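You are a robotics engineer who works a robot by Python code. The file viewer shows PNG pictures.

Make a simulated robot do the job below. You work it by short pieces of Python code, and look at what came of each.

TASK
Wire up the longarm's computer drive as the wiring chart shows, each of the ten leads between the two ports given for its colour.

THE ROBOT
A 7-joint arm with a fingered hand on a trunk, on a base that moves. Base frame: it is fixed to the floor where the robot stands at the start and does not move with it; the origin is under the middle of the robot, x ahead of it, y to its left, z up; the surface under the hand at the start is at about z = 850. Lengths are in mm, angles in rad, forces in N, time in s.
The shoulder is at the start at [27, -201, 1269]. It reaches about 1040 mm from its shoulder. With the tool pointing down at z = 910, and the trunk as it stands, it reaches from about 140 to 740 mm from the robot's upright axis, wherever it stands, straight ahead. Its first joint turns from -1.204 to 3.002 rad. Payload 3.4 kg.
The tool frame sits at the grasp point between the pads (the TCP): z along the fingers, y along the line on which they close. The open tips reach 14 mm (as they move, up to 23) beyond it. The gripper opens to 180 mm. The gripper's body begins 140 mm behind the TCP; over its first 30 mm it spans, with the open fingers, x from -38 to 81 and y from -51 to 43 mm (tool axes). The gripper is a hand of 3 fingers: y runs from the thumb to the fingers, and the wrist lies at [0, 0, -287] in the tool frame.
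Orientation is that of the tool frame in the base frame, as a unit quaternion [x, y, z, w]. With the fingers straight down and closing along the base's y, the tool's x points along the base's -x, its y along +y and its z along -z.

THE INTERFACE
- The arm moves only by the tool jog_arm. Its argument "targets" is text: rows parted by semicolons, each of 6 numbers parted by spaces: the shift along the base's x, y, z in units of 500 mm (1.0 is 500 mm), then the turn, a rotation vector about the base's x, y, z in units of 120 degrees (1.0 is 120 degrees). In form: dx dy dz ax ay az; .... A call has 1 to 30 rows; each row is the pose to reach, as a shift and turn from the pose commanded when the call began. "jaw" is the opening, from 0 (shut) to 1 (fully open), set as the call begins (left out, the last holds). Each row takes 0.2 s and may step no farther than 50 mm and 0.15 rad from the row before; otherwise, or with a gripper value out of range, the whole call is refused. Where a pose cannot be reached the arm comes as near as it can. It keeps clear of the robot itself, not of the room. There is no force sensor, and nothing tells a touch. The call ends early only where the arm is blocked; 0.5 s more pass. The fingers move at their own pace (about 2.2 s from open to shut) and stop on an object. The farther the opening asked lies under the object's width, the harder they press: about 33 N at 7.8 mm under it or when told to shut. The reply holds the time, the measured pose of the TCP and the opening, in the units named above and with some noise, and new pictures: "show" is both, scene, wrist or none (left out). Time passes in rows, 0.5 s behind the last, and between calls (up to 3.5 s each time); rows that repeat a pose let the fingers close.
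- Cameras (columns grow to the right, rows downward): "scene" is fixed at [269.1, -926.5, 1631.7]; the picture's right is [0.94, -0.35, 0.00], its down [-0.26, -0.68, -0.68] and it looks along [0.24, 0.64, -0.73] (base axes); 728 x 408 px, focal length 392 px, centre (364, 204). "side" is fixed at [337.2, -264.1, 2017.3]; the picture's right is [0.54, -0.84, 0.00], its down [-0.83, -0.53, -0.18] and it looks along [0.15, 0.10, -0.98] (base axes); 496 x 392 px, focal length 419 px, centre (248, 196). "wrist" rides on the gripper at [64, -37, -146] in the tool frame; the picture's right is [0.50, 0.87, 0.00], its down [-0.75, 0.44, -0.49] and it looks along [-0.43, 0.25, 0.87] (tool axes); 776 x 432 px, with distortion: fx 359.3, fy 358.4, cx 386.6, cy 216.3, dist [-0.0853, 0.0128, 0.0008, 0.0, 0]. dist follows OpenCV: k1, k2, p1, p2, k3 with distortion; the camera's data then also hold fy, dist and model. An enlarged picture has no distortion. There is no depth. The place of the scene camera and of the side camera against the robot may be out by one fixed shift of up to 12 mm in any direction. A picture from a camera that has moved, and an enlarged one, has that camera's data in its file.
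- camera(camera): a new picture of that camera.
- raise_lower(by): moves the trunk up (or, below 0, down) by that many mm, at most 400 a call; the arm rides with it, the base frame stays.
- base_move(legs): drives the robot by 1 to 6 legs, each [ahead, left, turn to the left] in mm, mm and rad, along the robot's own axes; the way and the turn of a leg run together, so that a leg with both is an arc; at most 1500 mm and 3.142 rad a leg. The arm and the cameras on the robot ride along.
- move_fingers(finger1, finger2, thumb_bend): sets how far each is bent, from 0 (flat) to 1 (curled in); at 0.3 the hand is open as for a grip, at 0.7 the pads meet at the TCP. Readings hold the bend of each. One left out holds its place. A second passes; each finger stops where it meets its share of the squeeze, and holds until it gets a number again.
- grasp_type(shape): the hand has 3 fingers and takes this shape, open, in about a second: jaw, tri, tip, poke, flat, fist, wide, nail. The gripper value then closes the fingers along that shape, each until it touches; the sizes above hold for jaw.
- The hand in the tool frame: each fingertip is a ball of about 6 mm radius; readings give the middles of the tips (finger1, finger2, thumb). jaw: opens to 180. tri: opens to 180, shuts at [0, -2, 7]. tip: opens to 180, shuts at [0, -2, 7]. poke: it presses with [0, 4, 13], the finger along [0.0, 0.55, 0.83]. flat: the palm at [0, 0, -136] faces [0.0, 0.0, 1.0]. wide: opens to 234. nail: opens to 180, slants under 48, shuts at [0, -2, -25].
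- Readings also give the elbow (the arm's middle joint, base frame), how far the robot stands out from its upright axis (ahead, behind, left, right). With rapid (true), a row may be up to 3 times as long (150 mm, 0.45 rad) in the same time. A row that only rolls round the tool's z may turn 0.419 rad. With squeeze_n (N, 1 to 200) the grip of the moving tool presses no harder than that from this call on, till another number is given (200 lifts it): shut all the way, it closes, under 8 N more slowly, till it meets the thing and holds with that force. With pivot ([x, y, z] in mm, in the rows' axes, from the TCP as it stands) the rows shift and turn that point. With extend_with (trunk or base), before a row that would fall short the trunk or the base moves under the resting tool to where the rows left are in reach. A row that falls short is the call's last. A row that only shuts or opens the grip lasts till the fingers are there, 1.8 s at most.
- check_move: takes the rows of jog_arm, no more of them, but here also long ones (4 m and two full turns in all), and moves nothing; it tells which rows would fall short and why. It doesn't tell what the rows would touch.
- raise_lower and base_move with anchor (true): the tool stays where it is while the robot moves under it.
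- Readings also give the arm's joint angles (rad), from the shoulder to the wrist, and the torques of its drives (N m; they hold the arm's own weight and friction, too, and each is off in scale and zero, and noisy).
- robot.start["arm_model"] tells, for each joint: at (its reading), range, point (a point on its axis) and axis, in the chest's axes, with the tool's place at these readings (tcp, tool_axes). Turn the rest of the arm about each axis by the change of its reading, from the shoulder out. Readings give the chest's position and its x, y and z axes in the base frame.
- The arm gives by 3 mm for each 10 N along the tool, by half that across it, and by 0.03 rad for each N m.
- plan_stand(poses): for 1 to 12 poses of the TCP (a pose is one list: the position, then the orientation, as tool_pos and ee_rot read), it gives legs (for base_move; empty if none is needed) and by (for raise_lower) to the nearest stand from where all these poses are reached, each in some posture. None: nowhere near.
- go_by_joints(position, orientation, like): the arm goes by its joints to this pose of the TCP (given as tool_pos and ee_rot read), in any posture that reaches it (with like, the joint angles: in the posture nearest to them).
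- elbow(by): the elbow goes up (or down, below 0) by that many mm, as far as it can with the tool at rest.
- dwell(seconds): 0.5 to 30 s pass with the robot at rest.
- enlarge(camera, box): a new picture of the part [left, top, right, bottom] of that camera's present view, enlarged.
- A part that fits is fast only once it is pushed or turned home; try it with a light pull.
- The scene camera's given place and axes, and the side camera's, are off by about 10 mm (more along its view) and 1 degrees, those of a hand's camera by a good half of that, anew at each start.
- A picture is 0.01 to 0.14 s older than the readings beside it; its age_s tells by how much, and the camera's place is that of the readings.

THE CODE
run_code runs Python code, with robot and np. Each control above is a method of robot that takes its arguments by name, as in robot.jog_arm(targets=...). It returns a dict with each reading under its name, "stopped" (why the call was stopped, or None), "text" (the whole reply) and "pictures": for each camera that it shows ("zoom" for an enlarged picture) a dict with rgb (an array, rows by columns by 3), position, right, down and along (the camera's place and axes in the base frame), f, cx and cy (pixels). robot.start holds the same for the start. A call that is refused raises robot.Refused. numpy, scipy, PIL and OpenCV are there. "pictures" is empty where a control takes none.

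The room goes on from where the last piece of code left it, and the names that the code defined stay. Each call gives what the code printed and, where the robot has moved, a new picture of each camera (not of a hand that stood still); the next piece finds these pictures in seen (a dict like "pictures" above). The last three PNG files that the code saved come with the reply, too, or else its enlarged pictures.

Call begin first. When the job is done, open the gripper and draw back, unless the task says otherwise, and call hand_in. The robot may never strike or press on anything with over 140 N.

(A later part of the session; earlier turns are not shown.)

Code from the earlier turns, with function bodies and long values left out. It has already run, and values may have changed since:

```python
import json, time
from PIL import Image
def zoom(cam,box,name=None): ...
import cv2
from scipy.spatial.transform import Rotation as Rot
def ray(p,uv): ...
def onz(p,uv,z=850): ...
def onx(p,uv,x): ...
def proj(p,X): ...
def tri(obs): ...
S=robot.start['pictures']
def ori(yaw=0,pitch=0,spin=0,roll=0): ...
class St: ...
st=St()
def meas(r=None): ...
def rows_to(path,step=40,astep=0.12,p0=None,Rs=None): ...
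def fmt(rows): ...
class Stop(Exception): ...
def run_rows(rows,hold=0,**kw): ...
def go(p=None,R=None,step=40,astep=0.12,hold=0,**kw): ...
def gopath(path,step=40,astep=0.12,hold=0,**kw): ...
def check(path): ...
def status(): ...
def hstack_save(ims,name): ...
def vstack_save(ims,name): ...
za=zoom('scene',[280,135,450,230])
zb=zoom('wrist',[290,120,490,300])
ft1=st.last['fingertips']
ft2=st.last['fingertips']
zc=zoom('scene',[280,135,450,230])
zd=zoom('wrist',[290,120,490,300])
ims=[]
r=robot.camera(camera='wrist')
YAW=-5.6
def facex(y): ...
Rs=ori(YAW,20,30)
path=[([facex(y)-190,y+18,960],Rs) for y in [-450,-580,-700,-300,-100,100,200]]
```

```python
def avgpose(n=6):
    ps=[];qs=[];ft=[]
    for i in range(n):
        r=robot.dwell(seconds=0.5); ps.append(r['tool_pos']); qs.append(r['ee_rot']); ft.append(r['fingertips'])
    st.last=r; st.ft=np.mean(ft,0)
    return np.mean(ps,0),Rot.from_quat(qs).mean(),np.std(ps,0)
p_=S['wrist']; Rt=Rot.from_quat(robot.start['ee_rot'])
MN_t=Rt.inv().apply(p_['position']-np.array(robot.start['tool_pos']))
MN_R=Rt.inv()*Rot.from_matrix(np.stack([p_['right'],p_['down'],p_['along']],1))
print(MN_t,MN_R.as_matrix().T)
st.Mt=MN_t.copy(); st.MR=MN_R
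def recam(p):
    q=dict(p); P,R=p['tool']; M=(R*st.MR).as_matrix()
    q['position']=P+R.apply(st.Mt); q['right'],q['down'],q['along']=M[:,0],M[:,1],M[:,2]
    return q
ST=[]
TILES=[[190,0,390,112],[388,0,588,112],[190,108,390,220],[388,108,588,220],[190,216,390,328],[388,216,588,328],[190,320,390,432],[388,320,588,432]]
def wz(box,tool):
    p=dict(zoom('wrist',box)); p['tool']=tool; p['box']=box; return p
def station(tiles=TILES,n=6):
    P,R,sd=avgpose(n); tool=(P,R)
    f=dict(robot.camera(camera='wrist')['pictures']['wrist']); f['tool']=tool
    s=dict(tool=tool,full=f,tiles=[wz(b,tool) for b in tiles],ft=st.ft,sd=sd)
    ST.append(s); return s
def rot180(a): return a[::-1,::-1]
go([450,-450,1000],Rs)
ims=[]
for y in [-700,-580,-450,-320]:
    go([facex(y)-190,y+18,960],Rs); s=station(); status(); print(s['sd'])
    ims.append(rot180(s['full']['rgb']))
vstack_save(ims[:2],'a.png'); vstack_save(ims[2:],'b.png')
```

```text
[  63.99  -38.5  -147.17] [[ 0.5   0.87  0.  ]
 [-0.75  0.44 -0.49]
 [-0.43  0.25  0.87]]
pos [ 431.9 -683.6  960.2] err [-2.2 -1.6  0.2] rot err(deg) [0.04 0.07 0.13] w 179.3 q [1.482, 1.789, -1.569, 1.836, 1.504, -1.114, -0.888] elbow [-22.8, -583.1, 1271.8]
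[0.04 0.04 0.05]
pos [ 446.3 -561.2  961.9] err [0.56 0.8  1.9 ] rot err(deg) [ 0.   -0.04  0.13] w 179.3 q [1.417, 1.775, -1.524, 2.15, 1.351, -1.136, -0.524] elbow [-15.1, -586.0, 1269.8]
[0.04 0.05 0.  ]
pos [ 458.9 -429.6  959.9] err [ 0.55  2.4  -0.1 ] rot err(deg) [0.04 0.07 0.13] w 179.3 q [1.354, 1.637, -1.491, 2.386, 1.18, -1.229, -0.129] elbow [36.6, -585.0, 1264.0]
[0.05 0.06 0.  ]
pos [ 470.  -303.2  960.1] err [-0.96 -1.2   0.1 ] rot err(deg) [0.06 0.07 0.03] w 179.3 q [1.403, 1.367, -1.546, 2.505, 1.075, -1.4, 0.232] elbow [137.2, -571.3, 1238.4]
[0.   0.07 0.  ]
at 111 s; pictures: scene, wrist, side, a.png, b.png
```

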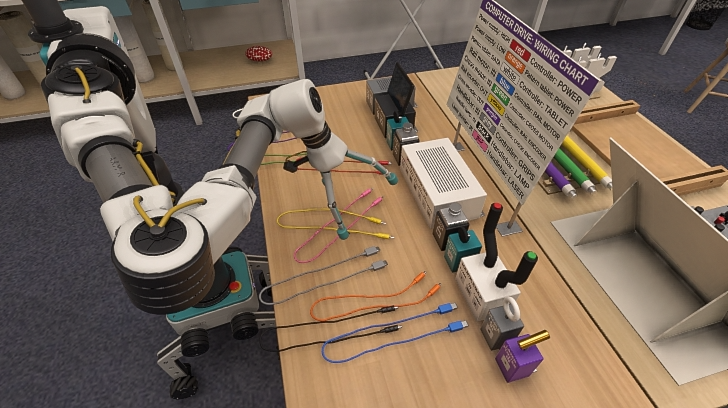

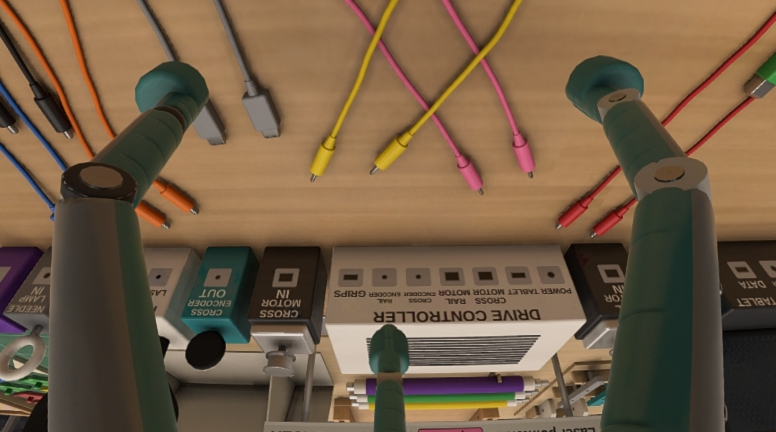

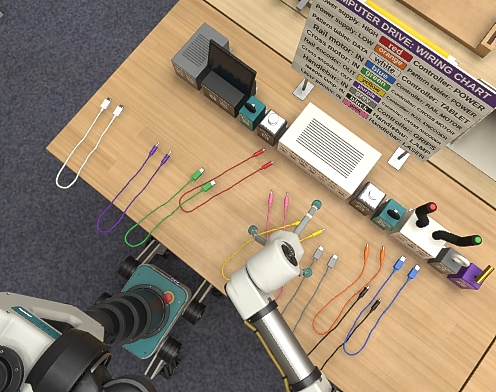

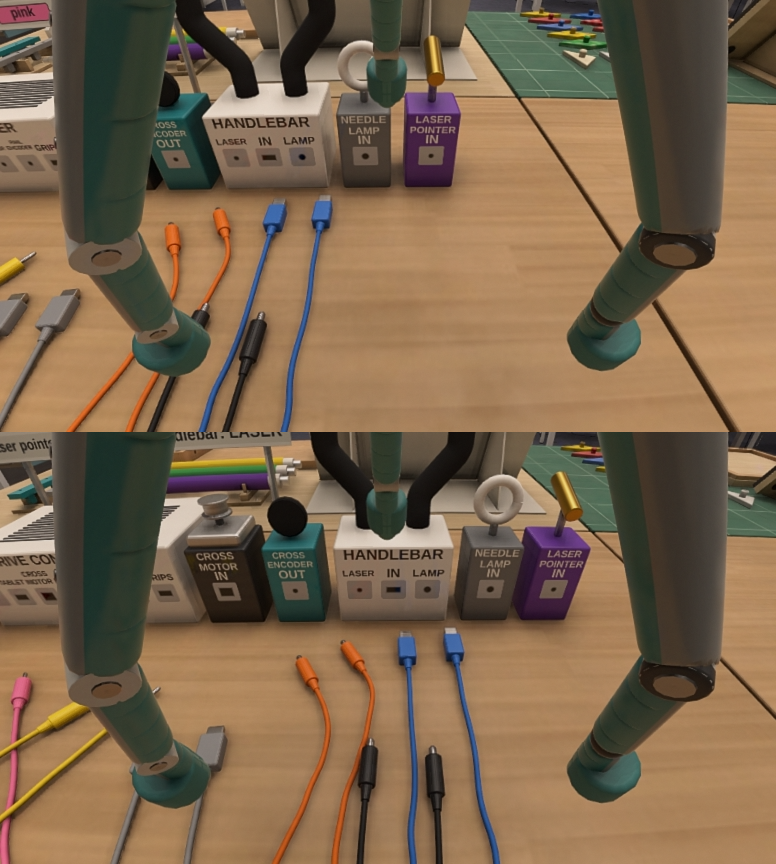

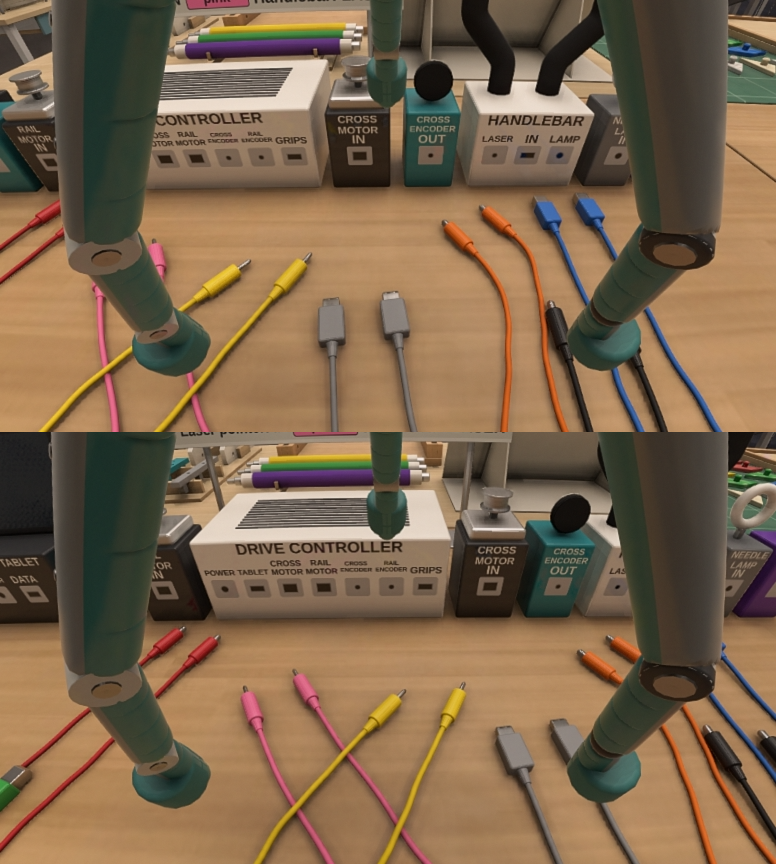

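```python
ims=[]
print(check([([facex(y)-180,y+18,960],Rs) for y in [-200,-80,40,160]]))
for y in [-200,-80,40,160]:
    go([facex(y)-180,y+18,960],Rs); s=station(n=3); status()
    ims.append(rot180(s['full']['rgb']))
vstack_save(ims[:2],'a.png'); vstack_save(ims[2:],'b.png')
print(st.last['text'])
```

```text
every row is in reach
fingertips at the last pose, as now bent (base frame): [[493.0, 265.0, 937.0], [620.0, 169.0, 987.0], [477.0, 99.0, 937.0]]
pos [ 493.7 -181.7  960.1] err [1.1 0.3 0.1] rot err(deg) [0.06 0.07 0.03] w 179.3 q [1.414, 1.004, -1.553, 2.461, 1.049, -1.559, 0.508] elbow [258.2, -508.5, 1219.0]
pos [501.6 -61.3 960.4] err [-2.64  0.7   0.4 ] rot err(deg) [0.04 0.07 0.13] w 179.3 q [1.421, 0.656, -1.564, 2.34, 1.056, -1.669, 0.709] elbow [346.9, -414.3, 1204.1]
pos [513.4  57.5 958.3] err [-2.48 -0.5  -1.7 ] rot err(deg) [0.04 0.07 0.13] w 179.3 q [1.436, 0.333, -1.573, 2.128, 1.075, -1.712, 0.81] elbow [398.0, -296.5, 1202.8]
pos [522.9 179.2 959.3] err [-4.62  1.2  -0.7 ] rot err(deg) [0.06 0.07 0.03] w 179.3 q [1.452, 0.023, -1.58, 1.822, 1.091, -1.705, 0.819] elbow [412.3, -178.6, 1202.2]
time: 122.8
tool_pos: [522.9, 179.2, 959.3]
ee_rot: [0.301, 0.938, 0.037, 0.169]
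width: 179.3
shape: jaw
bend: [0.3, 0.3, 0.28]
fingertips: [[83.2, 48.2, 8.3], [-84.0, 48.6, 7.1], [0.0, -95.8, 7.2]]
joint angles: [1.452, 0.023, -1.58, 1.822, 1.091, -1.705, 0.819]
joint torques: [20.9, -0.7, 10.67, 2.1, -1.14, -0.03, 0.05]
elbow: [412.3, -178.6, 1202.2]
trunk travel left (down, up): [-368.0, 175.0]
robot x, y, heading: [-1.7, 2.9, -0.003]
stands out: [625.0, 256.0, 274.0, 265.0]
chest position: [11.6, -2.6, 1260.4]
chest axes: [[0.9995, 0.0, -0.0306], [0.0, 1.0, 0.0013], [0.0306, -0.0013, 0.9995]]
at 123 s; pictures: scene, wrist, side, a.png, b.png
```

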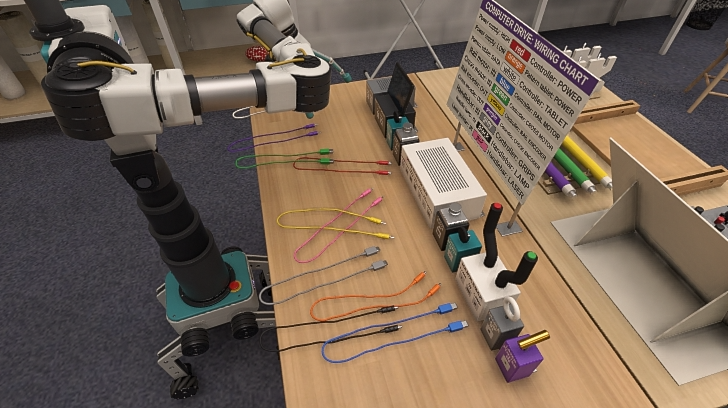

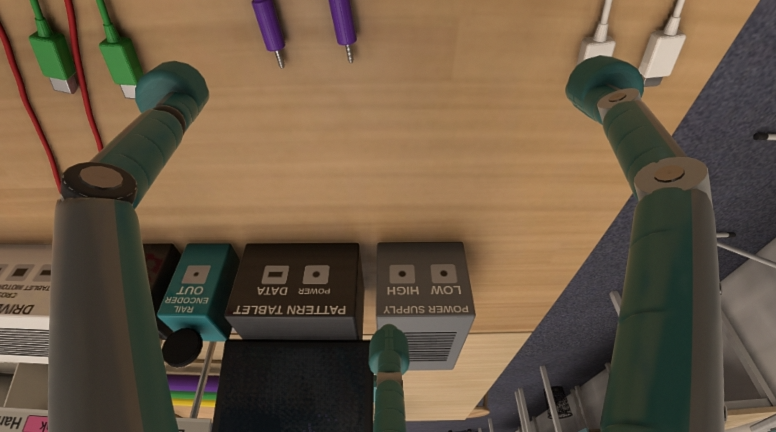

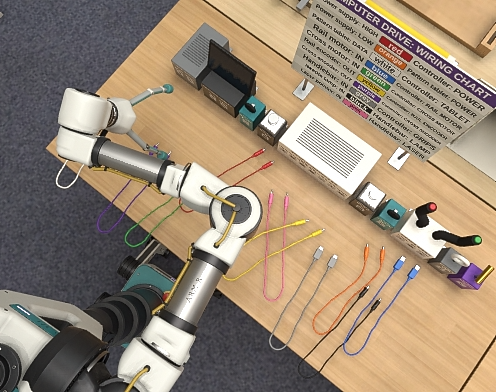

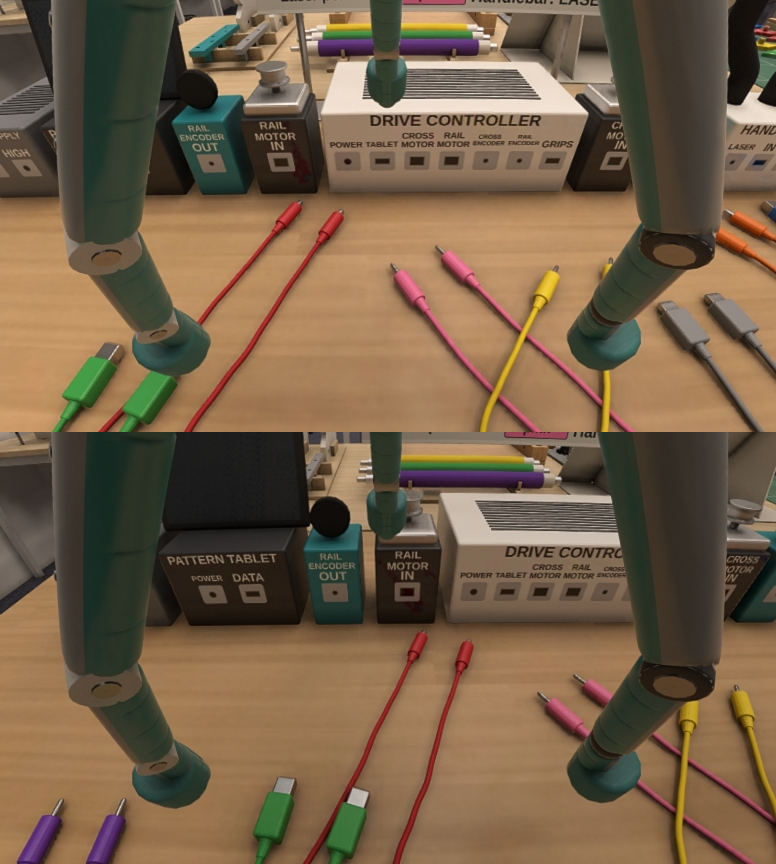

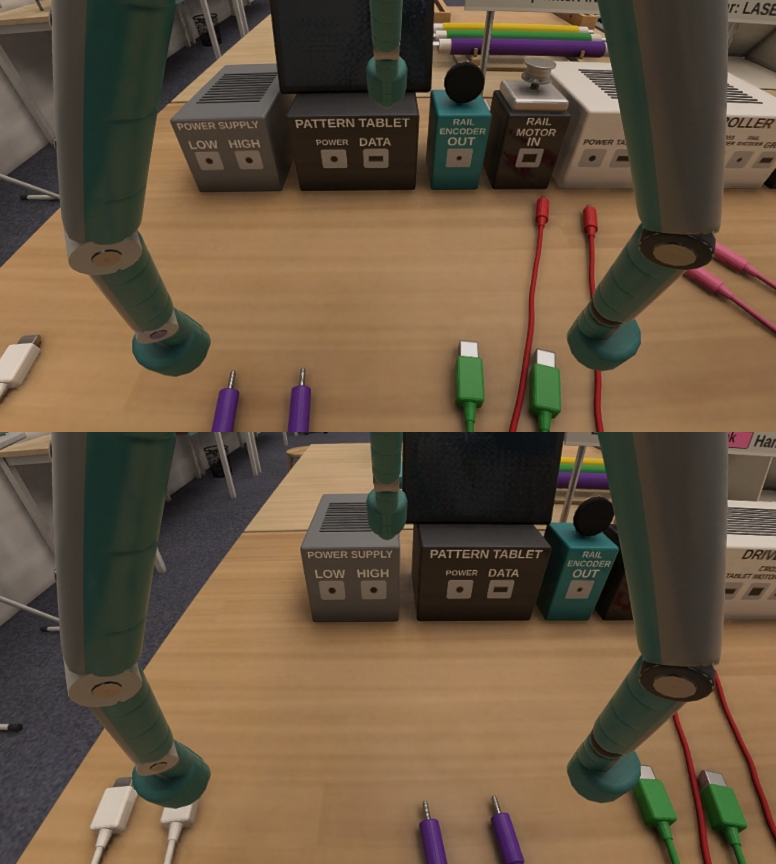

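```python
ims=[]
plan=[([520,220,960],ori(YAW,0,30)),([520,60,960],ori(YAW,0,0)),([540,-60,980],ori(YAW,0,60)),([540,-200,970],ori(YAW,0,30)),([530,-300,980],ori(YAW,10,75)),([530,-380,980],ori(YAW,5,-10)),([500,-520,970],ori(YAW,0,30)),([490,-600,980],ori(YAW,10,0)),([490,-620,980],ori(YAW,10,70)),([510,-300,960],ori(YAW,38,30)),([530,-200,960],ori(YAW,38,30))]
print(check(plan))
ST[0]['cmd']=None
for p,R in plan:
    go(p,R); s=station(n=2); s['cmd']=(st.p.copy(),st.R); status()
    ims.append(cv2.resize(rot180(s['full']['rgb']),None,fx=0.66,fy=0.66,interpolation=cv2.INTER_AREA))
ims.append(ims[-1]*0)
Image.fromarray(np.vstack([np.hstack(ims[i:i+3]) for i in range(0,12,3)])).save('a.png')
for i,y in enumerate([-700,-580,-450,-320]): ST[i]['cmd']=(np.array([facex(y)-190,y+18,960]),Rs)
for i,y in enumerate([-200,-80,40,160]): ST[4+i]['cmd']=(np.array([facex(y)-180,y+18,960]),Rs)
s=ST[-2]
Image.fromarray(rot180(np.vstack([np.hstack([s['tiles'][2*i]['rgb'],s['tiles'][2*i+1]['rgb']]) for i in (0,1,2)]))).save('b.png')
```

```text
would fall short: row 10 (row 10: joint 4 at its end (1 is at the shoulder); short by 21.0 mm and 0.052 rad; another posture of the arm reaches the last pose; with extend_with the robot looks for a place from which the rows are in reach)
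fingertips at the last pose, as now bent (base frame): [[505.0, -114.0, 925.0], [609.0, -208.0, 1015.0], [488.0, -280.0, 925.0]]
pos [519.3 220.4 959.9] err [-0.7  0.4 -0.1] rot err(deg) [0.04 0.11 0.07] w 179.3 q [1.438, -0.112, -1.422, 1.442, 1.389, -1.714, 0.576] elbow [404.3, -127.9, 1204.7]
pos [519.4  60.5 961.9] err [-0.6  0.5  1.9] rot err(deg) [-0.11  0.01 -0.02] w 179.3 q [1.424, 0.297, -1.408, 1.843, 1.436, -1.724, 0.047] elbow [397.5, -284.1, 1201.2]
pos [538.9 -58.  980. ] err [-1.1  2.   0. ] rot err(deg) [ 0.03 -0.16  0.25] w 179.3 q [1.396, 0.552, -1.316, 1.951, 1.457, -1.772, 0.935] elbow [365.9, -377.8, 1203.5]
pos [ 539.7 -199.   969.7] err [-0.3  1.  -0.3] rot err(deg) [ 0.14  0.07 -0.04] w 179.3 q [1.37, 0.857, -1.295, 2.021, 1.477, -1.726, 0.185] elbow [300.6, -473.0, 1207.9]
pos [ 528.1 -300.5  979.1] err [-1.9 -0.5 -0.9] rot err(deg) [-0.1   0.18  0.04] w 179.3 q [1.299, 1.141, -1.244, 2.19, 1.342, -1.614, 0.846] elbow [212.2, -538.8, 1215.0]
pos [ 528.9 -381.5  979.9] err [-1.1 -1.5 -0.1] rot err(deg) [ 0.12 -0.09 -0.15] w 179.3 q [1.332, 1.23, -1.25, 2.037, 1.452, -1.616, -0.86] elbow [181.2, -555.1, 1231.3]
pos [ 499.8 -520.9  971. ] err [-0.2 -0.9  1. ] rot err(deg) [-0.04 -0.11 -0.04] w 179.3 q [1.279, 1.37, -1.208, 1.815, 1.515, -1.635, -0.52] elbow [131.4, -572.1, 1240.6]
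pos [ 490.6 -602.3  981.2] err [ 0.6 -2.3  1.2] rot err(deg) [-0.09  0.01  0.07] w 179.3 q [1.229, 1.545, -1.187, 1.806, 1.497, -1.426, -1.211] elbow [70.9, -585.0, 1261.0]
pos [ 488.8 -620.   978.2] err [-1.2  0.  -1.8] rot err(deg) [-0.03  0.27  0.27] w 179.3 q [1.183, 1.541, -1.14, 1.752, 1.503, -1.428, -0.044] elbow [73.2, -586.4, 1258.6]
pos [ 509.  -301.7  960.6] err [-1.  -1.7  0.6] rot err(deg) [-0.01 -0.    0.11] w 179.3 q [0.136, 0.709, -0.243, 2.513, 0.379, -1.758, -0.286] elbow [92.4, -445.8, 969.0]
pos [ 529.2 -201.3  958.3] err [-0.8 -1.3 -1.7] rot err(deg) [-0.01 -0.    0.11] w 179.3 q [0.36, 0.529, -0.586, 2.449, 0.183, -1.906, -0.178] elbow [165.9, -378.0, 946.8]
at 159 s; pictures: scene, wrist, side, a.png, b.png
```

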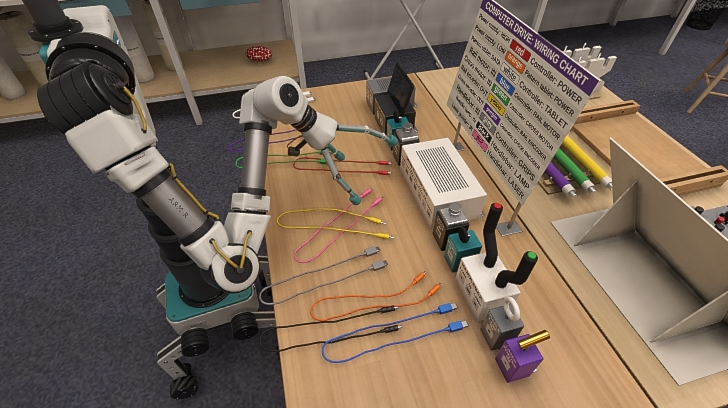

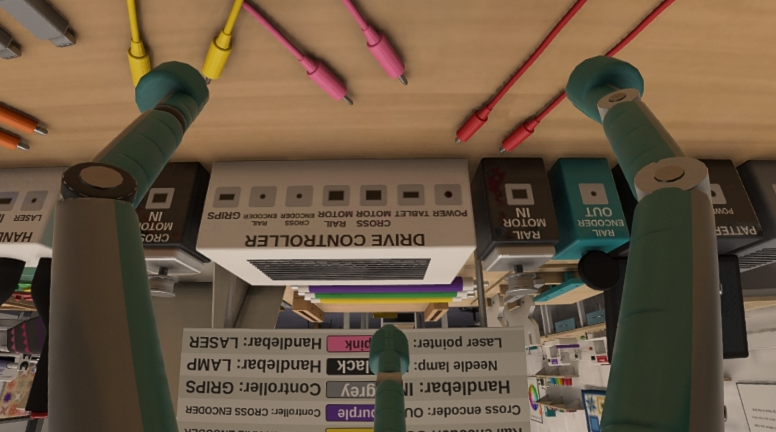

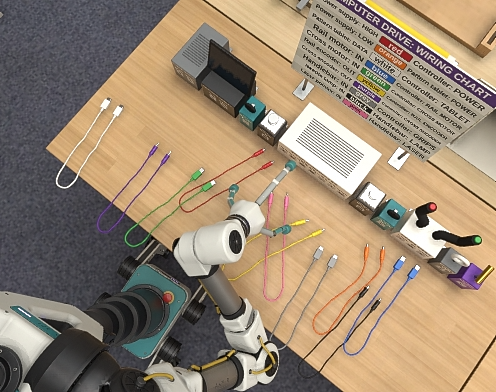

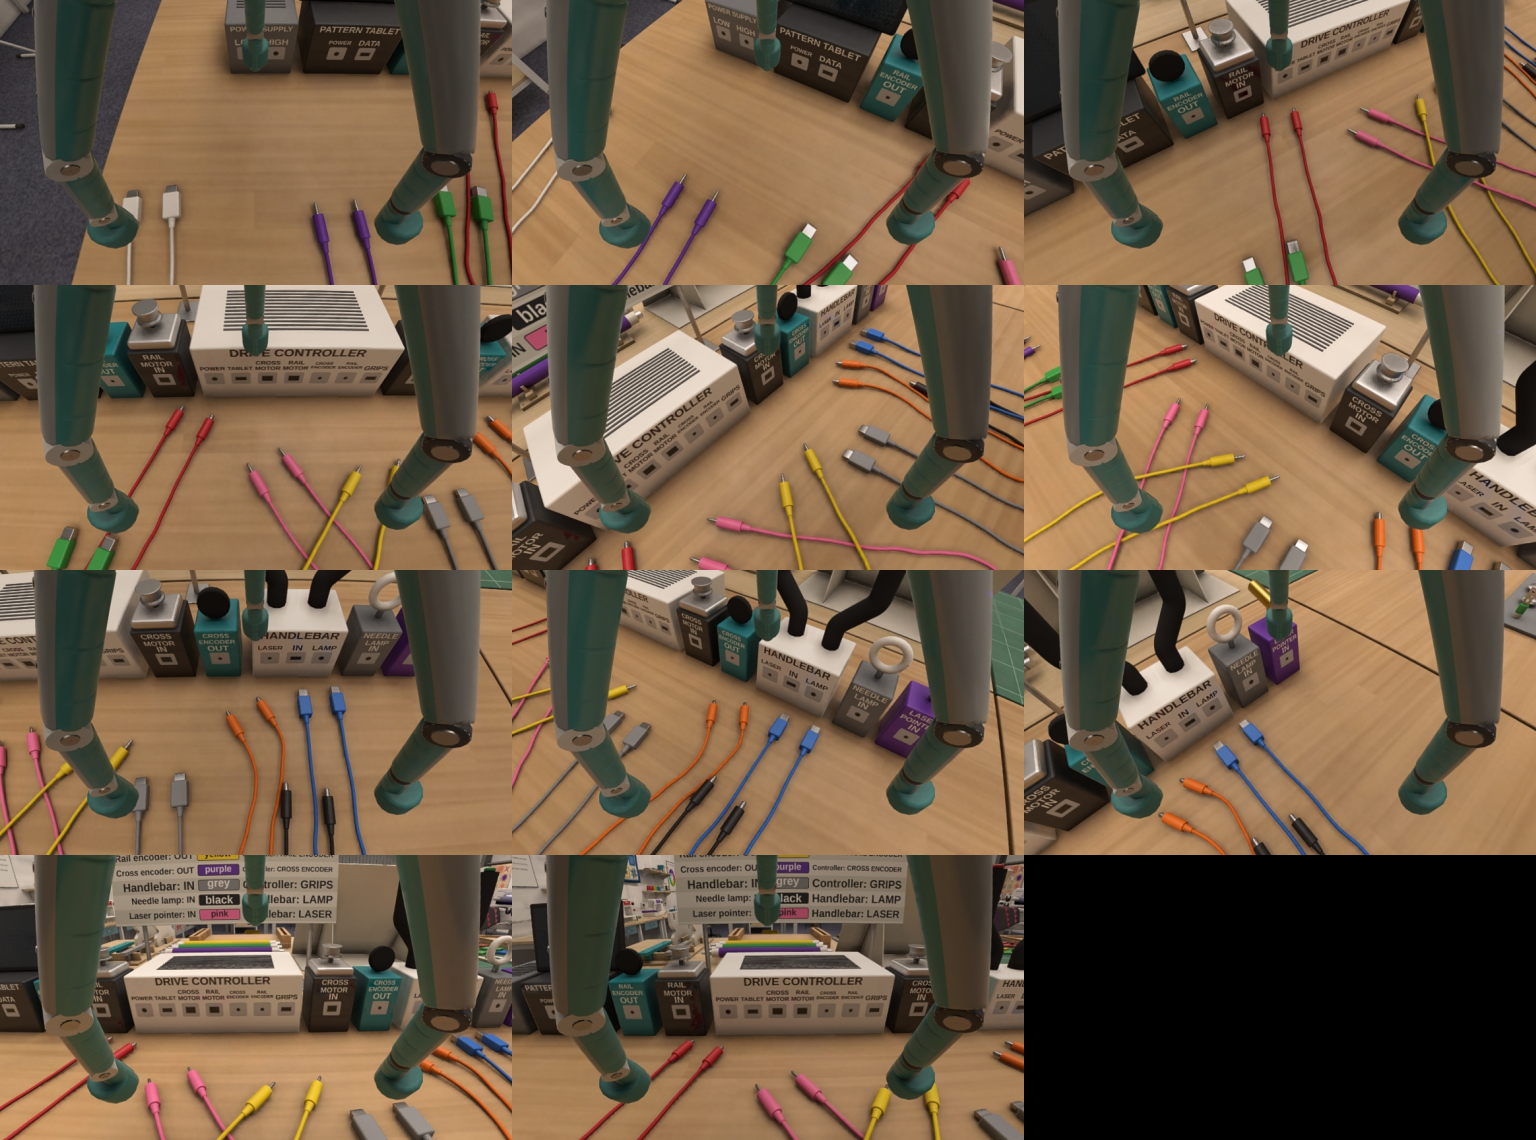

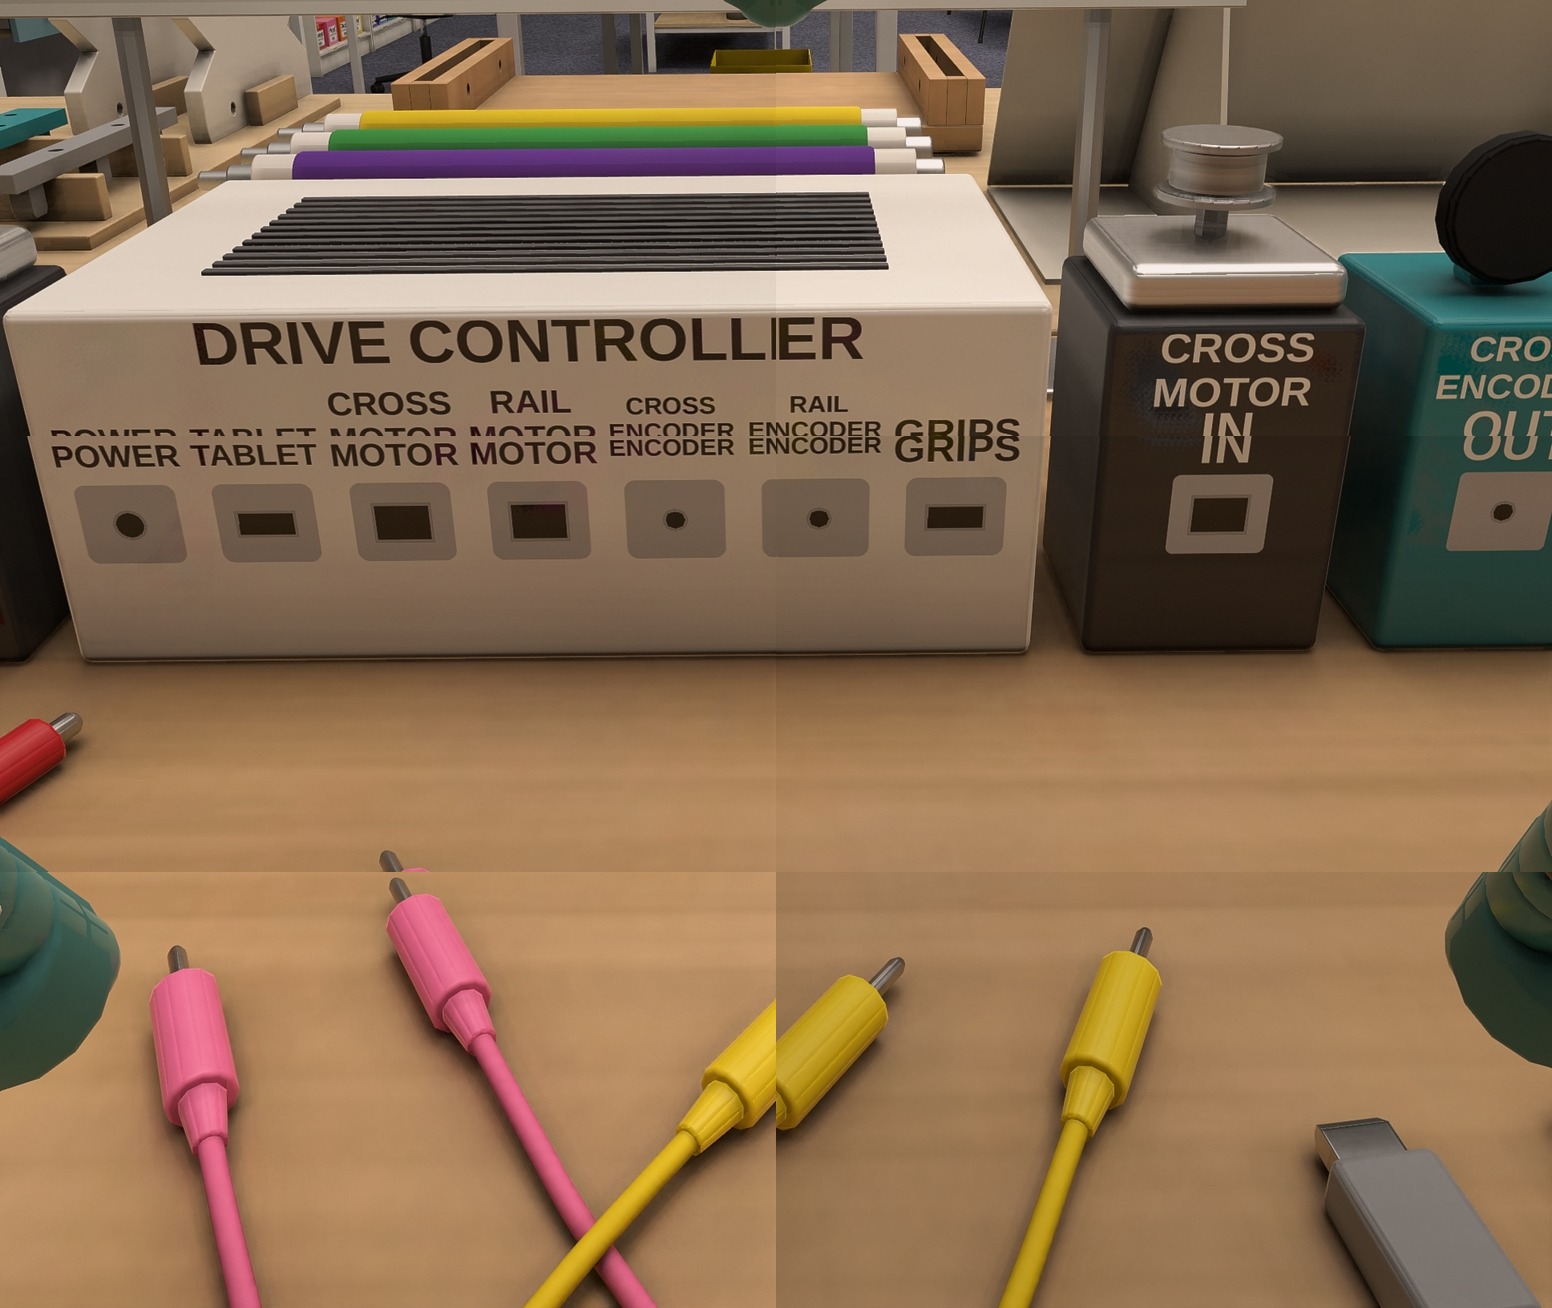

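```python
go([560,-200,1020],ori(YAW,15,30)); status()
r=robot.elbow(by=250); st.last=r; print(r['text'])
```

```text
pos [ 556.6 -198.5 1021.8] err [-3.4  1.5  1.8] rot err(deg) [-0.1  -0.13 -0.11] w 179.3 q [1.0, 0.723, -0.787, 2.189, 1.094, -2.026, 0.154] elbow [292.2, -437.9, 1108.2]
time: 162.9
tool_pos: [556.6, -198.7, 1021.6]
ee_rot: [0.304, 0.944, 0.027, 0.129]
width: 179.3
shape: jaw
bend: [0.3, 0.3, 0.28]
fingertips: [[83.2, 48.2, 8.3], [-84.0, 48.6, 7.1], [0.0, -95.8, 7.2]]
joint angles: [2.051, 0.894, -2.039, 2.208, 1.464, -1.274, 0.353]
joint torques: [18.1, -3.61, 10.48, -1.14, -1.03, 0.05, -0.09]
elbow: [269.9, -481.3, 1363.6]
trunk travel left (down, up): [-368.0, 174.0]
robot x, y, heading: [-1.8, 2.9, -0.003]
stands out: [661.0, 256.0, 238.0, 568.0]
chest position: [10.9, -5.8, 1261.9]
chest axes: [[0.9996, 0.0001, -0.0298], [0.0001, 1.0, 0.0043], [0.0298, -0.0043, 0.9995]]
at 163 s; pictures: scene, wrist, side
```

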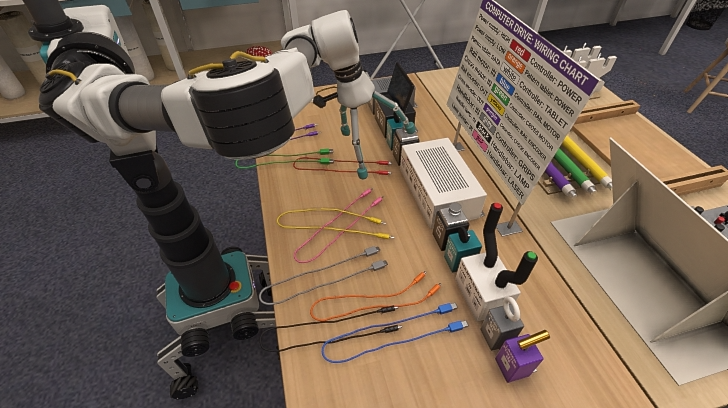

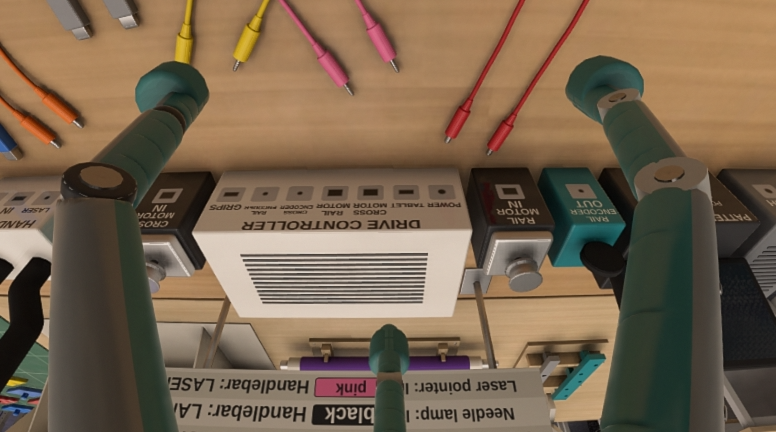

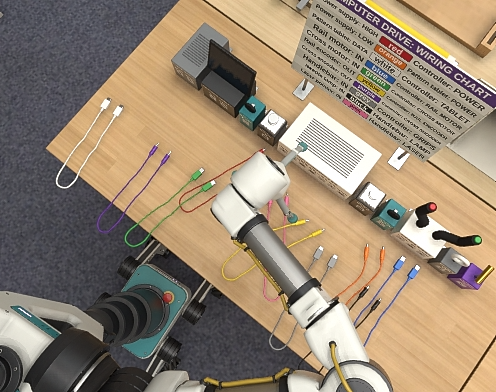

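```python
import pickle, scipy.sparse as sp
from scipy.optimize import least_squares
t0=time.time()
sift=cv2.SIFT_create(nfeatures=1500,contrastThreshold=0.02)
def feats(s):
    XY=[];D=[]
    for t in s['tiles']:
        g=cv2.cvtColor(t['rgb'],cv2.COLOR_RGB2GRAY)
        k,d=sift.detectAndCompute(g,None)
        if d is None: continue
        uv=np.array([a.pt for a in k])
        XY.append(np.c_[(uv[:,0]+0.25-t['cx'])/t['f'],(uv[:,1]+0.25-t['cy'])/t['f']]);D.append(d)
    s['xy']=np.vstack(XY);d=np.vstack(D); s['des']=np.sqrt(d/d.sum(1,keepdims=True)).astype(np.float32)
for s in ST: feats(s)
print([len(s['xy']) for s in ST],time.time()-t0)
def campose(tool):
    P,R=tool; return P+R.apply(st.Mt),(R*st.MR)
def match(a,b,thr=6):
    ca,Ra=campose(a['tool']);cb,Rb=campose(b['tool'])
    m=cv2.BFMatcher().knnMatch(a['des'],b['des'],k=2)
    ij=np.array([(x.queryIdx,x.trainIdx) for x,y in m if x.distance<0.78*y.distance])
    if len(ij)<8: return np.zeros((0,2),int)
    da=Ra.apply(np.c_[a['xy'][ij[:,0]],np.ones(len(ij))]);db=Rb.apply(np.c_[b['xy'][ij[:,1]],np.ones(len(ij))])
    da/=np.linalg.norm(da,axis=1)[:,None];db/=np.linalg.norm(db,axis=1)[:,None]
    n=np.cross(da,db);nn=np.linalg.norm(n,axis=1);w=cb-ca
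    dist=np.abs(n@w)/nn; ta=np.einsum('ij,ij->i',np.cross(w,db),n)/nn**2
    X=ca+da*ta[:,None]
    ok=(dist<thr)&(ta>120)&(ta<700)&(X[:,2]>835)&(X[:,2]<1150)&(X[:,0]<900)
    ij=ij[ok]
    if len(ij)<12: return np.zeros((0,2),int)
    E,mk=cv2.findEssentialMat(a['xy'][ij[:,0]],b['xy'][ij[:,1]],np.eye(3),cv2.RANSAC,0.999,1.2/1380)
    return ij[mk.ravel()>0] if mk is not None else np.zeros((0,2),int)
MM={}
for i in range(len(ST)):
    for j in range(i+1,len(ST)):
        if abs(ST[i]['tool'][0][1]-ST[j]['tool'][0][1])<330:
            m=match(ST[i],ST[j])
            if len(m)>=12: MM[i,j]=m
print({k:len(v) for k,v in MM.items()},time.time()-t0)
```

```text
[1872, 2516, 2429, 2740, 2791, 2118, 2211, 2005, 999, 1549, 1950, 2163, 2798, 2514, 2050, 2366, 1677, 4779, 5045] 30.1978280544281
{(0, 1): 197, (0, 2): 15, (0, 14): 21, (0, 15): 194, (0, 16): 130, (1, 2): 179, (1, 3): 32, (1, 13): 21, (1, 14): 266, (1, 15): 285, (1, 16): 264, (1, 17): 27, (2, 3): 216, (2, 4): 52, (2, 12): 35, (2, 13): 188, (2, 14): 153, (2, 15): 35, (2, 16): 29, (2, 17): 113, (3, 4): 239, (3, 5): 56, (3, 11): 72, (3, 12): 208, (3, 13): 98, (3, 17): 509, (3, 18): 148, (4, 5): 249, (4, 6): 17, (4, 10): 61, (4, 11): 285, (4, 12): 155, (4, 17): 138, (4, 18): 447, (5, 6): 120, (5, 9): 101, (5, 10): 197, (5, 11): 51, (5, 18): 108, (6, 7): 181, (6, 8): 38, (6, 9): 293, (6, 10): 75, (6, 18): 20, (7, 8): 182, (7, 9): 97, (8, 9): 18, (9, 10): 12, (10, 11): 26, (10, 18): 28, (11, 12): 134, (11, 13): 15, (11, 17): 56, (11, 18): 190, (12, 13): 29, (12, 14): 22, (12, 15): 13, (12, 17): 99, (12, 18): 76, (13, 14): 15, (13, 17): 53, (14, 15): 146, (14, 16): 121, (15, 16): 265, (17, 18): 929} 70.94051623344421
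at 163 s; pictures: none, as the robot has not moved
```

```python
par={}
def find(a):
    while par.setdefault(a,a)!=a: par[a]=par[par[a]]; a=par[a]
    return a
for (i,j),m in MM.items():
    for a,b in m: par[find((i,a))]=find((j,b))
tr={}
for k in list(par): tr.setdefault(find(k),[]).append(k)
tracks=[]
for t in tr.values():
    d={}
    bad=False
    for i,a in t:
        if i in d and np.linalg.norm(ST[i]['xy'][a]-d[i])>0.002: bad=True
        d[i]=ST[i]['xy'][a]
    if not bad and len(d)>=3: tracks.append(d)
print(len(tracks))
oi=np.array([i for t in tracks for i in t]);ok_=np.array([k for k,t in enumerate(tracks) for i in t]);oxy=np.array([t[i] for t in tracks for i in t])
NS=len(ST)
def cams_from(x,src):
    Mt=MN_t+x[:3];MR=MN_R*Rot.from_rotvec(x[3:6]*1e-3)
    d=x[6:6+6*NS].reshape(NS,6)
    P=np.array([s[src][0] for s in ST])+d[:,:3]
    R=Rot.from_rotvec(d[:,3:]*1e-3)*Rot.from_quat([s['tool'][1].as_quat() for s in ST])
    return P+R.apply(Mt),(R*MR).as_matrix()
def points(C,M,w):
    d=np.einsum('nij,nj->ni',M[oi],np.c_[oxy,np.ones(len(oxy))]);d/=np.linalg.norm(d,axis=1)[:,None]
    A=(np.eye(3)-d[:,:,None]*d[:,None,:])*w[:,None,None]
    AA=np.zeros((len(tracks),3,3));bb=np.zeros((len(tracks),3))
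    np.add.at(AA,ok_,A);np.add.at(bb,ok_,np.einsum('nij,nj->ni',A,C[oi]))
    return np.linalg.solve(AA+1e-12*np.eye(3),bb[:,:,None])[:,:,0]
def rep(x,src,w):
    C,M=cams_from(x,src);X=points(C,M,w)
    c=np.einsum('nji,nj->ni',M[oi],X[ok_]-C[oi])
    return (c[:,:2]/c[:,2:]-oxy)*1380,X
def solve(src,sp_=1.2,sr=1.5):
    x=np.zeros(6+6*NS);w=np.ones(len(oi))
    for it,sc in enumerate([8,2,1,0.8]):
        def f(x):
            e,_=rep(x,src,w); d=x[6:].reshape(NS,6)
            return np.r_[(e*np.sqrt(w)[:,None]).ravel()/1.0,x[:3]/6,x[3:6]/15,d[:,:3].ravel()/sp_,d[:,3:].ravel()/sr]
        x=least_squares(f,x,method='lm',max_nfev=130*6).x
        e,X=rep(x,src,w);n=np.linalg.norm(e,axis=1);w=1/(1+(n/sc)**2)
    print(src,'median px',np.median(n),'mount',MN_t+x[:3],'rot mrad',x[3:6]); d=x[6:].reshape(NS,6); print('sd',d.std(0))
    return x,X,d
xa,Xa,da=solve('tool'); print(da)
xb,Xb,db=solve('cmd'); print(db)
```

```text
1411
tool median px 0.23199157707717966 mount [  62.96  -35.56 -149.09] rot mrad [11.17 -5.69 10.78]
sd [0.56 0.43 0.6  0.51 0.62 0.89]
[[ 0.92  0.44  0.8  -0.14 -0.03 -0.25]
 [ 0.21 -0.48 -0.35  0.25  0.6  -0.28]
 [-0.37 -0.51 -0.03 -0.25 -0.99 -0.29]
 [-0.31  0.22 -0.42 -0.11 -1.1   1.48]
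 [-0.79  0.3  -0.3  -0.54 -0.74  1.56]
 [ 1.4   0.26 -0.48  0.19  0.88 -0.26]
 [-0.5   0.31  0.81 -0.29 -0.74 -0.42]
 [ 0.13 -0.32  0.22 -0.59 -0.2   0.51]
 [-0.43  0.13  0.55 -0.03  0.33  0.23]
 [ 0.58 -0.34 -0.39 -0.4   0.25 -0.04]
 [-0.26 -0.65 -0.47 -0.33 -0.29 -0.42]
 [-0.   -0.4   0.21  1.24 -0.66 -0.43]
 [ 0.44  0.9  -0.18  1.21  0.2   0.08]
 [ 0.34  0.15 -0.54  0.1   0.56 -1.68]
 [-0.65 -0.45 -1.38 -0.46 -0.26  2.08]
 [-0.39  0.14  0.34  0.2   0.39  0.16]
 [ 0.4  -0.29  1.37 -0.55 -0.01 -0.59]
 [-0.09 -0.16  0.    0.19  1.03 -0.99]
 [-0.63  0.75  0.22  0.41  0.69 -0.87]]
cmd median px 0.23218337471727585 mount [  63.2   -36.72 -149.94] rot mrad [11.   -6.49 12.17]
sd [0.9  0.89 0.76 0.57 0.61 0.91]
[[-0.45 -0.09  0.84 -0.22  0.13 -0.09]
 [ 1.59  1.08  1.46  0.15  0.22 -0.08]
 [ 0.98  2.34 -0.02 -0.2  -1.01  0.04]
 [-0.28 -0.61 -0.11 -0.15 -1.04  1.49]
 [ 1.45  0.75  0.04 -0.62 -0.73  1.45]
 [ 0.17  0.86  0.13  0.05  0.71 -0.5 ]
 [-1.19 -0.58 -0.75 -0.51 -0.77 -0.83]
 [-2.34 -0.04 -0.3  -0.69  0.18  0.26]
 [ 0.68 -0.35  0.17  0.25  0.37  0.28]
 [ 0.74  0.27  1.25 -0.27 -0.16  0.09]
 [ 0.04  0.56 -0.64  0.01 -0.3  -0.34]
 [ 0.41  0.81 -0.17  1.63 -0.73 -0.35]
 [-0.33 -0.29 -1.    1.4   0.29  0.  ]
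 [-1.02 -0.58 -0.82  0.31  0.67 -1.66]
 [-0.45 -0.7  -0.76  0.05 -0.43  1.99]
 [ 0.17 -0.96  1.04  0.35  0.27  0.08]
 [ 0.04 -0.3  -0.56 -0.18  0.22 -0.69]
 [-0.04 -1.78  1.04 -0.28  1.07 -1.22]
 [-0.18 -0.36 -0.84 -0.05  0.72 -1.19]]
at 163 s; pictures: none, as the robot has not moved
```

```python
st.Mt=MN_t+xa[:3]; st.MR=MN_R*Rot.from_rotvec(xa[3:6]*1e-3)
for s,d in zip(ST,da):
    s['tool0']=s.get('tool0',s['tool']); s['tool']=(s['tool0'][0]+d[:3],Rot.from_rotvec(d[3:]*1e-3)*s['tool0'][1])
    for t in s['tiles']+[s['full']]:
        t['tool']=s['tool']; t.update(recam(t))
e,X=rep(xa,'tool0',np.ones(len(oi))) if False else (None,Xa)
m=(np.abs(X[:,0]-facex(X[:,1]))<15)&(X[:,2]>870)&(X[:,2]<935)
F=X[m]
for it in range(6):
    A=np.c_[np.ones(len(F)),F[:,1],F[:,2]-890]; c=np.linalg.lstsq(A,F[:,0],rcond=None)[0]; res=F[:,0]-A@c
    F=F[np.abs(res)<max(1.0,2.5*res.std())]
print(c,np.degrees(np.arctan(c[1])),len(F),res.std())
for y0 in range(-780,220,50):
    k=(F[:,1]>y0)&(F[:,1]<y0+50)
    if k.sum(): print(y0,k.sum(),np.median(F[k,0]-c[0]-c[1]*F[k,1]).round(2),end=' | ')
T=X[(X[:,2]<853)&(X[:,0]<facex(X[:,1]))]; print('\ntable',len(T),np.percentile(T[:,2],[10,25,50,75,90]))
YAW=-np.degrees(np.arctan(c[1])); 
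U=np.array([np.cos(np.radians(YAW)),np.sin(np.radians(YAW)),0]); V=np.array([-U[1],U[0],0]); Z=np.array([0,0,1.]); O=np.array([c[0],0,0.])
def W(u,v,z): return O+U*u+V*v+Z*z
def UVZ(X): X=np.asarray(X)-O; return np.stack([X@U,X@V,X@Z],-1)
def ortho(tiles,org,ax,ay,w,h,res):
    gx,gy=np.meshgrid(np.arange(int(w/res))*res,np.arange(int(h/res))*res)
    P=(org+gx[...,None]*ax+gy[...,None]*ay).reshape(-1,3)
    out=np.zeros(gx.shape+(3,),np.uint8);have=np.zeros(gx.shape,bool)
    for t in tiles:
        uv=proj(t,P).reshape(gx.shape+(2,)).astype(np.float32); H,Wd=t['rgb'].shape[:2]
        ok=(uv[...,0]>1)&(uv[...,0]<Wd-2)&(uv[...,1]>1)&(uv[...,1]<H-2)&~have&(((P-t['position'])@t['along']).reshape(gx.shape)>0)
        if ok.any():
            im=cv2.remap(t['rgb'],uv[...,0],uv[...,1],cv2.INTER_LINEAR); out[ok]=im[ok]; have|=ok
    return out
rowsim=[]
for si,v0 in [(7,220),(5,30),(18,-130),(17,-330),(1,-530)]:
    im=ortho(ST[si]['tiles'],W(0,v0,945),-V,-Z,260,100,0.18); rowsim.append(im)
vstack_save(rowsim[:3],'a.png'); vstack_save(rowsim[3:],'b.png')
```

```text
[684.62   0.1    0.  ] 5.698867218570675 1191 0.29141790100886855
-780 14 0.27 | -730 50 0.26 | -680 57 0.23 | -630 91 0.22 | -580 69 0.17 | -530 53 0.13 | -480 37 0.1 | -430 77 0.04 | -380 75 0.02 | -330 113 0.0 | -280 93 -0.05 | -230 112 -0.03 | -180 52 -0.02 | -130 75 -0.02 | -80 37 0.04 | -30 32 -0.05 | 20 54 0.24 | 70 55 0.35 | 120 11 0.57 | 170 28 0.64 | 
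table 13 [847.99 849.74 850.84 851.11 851.89]
at 163 s; pictures: a.png, b.png
```

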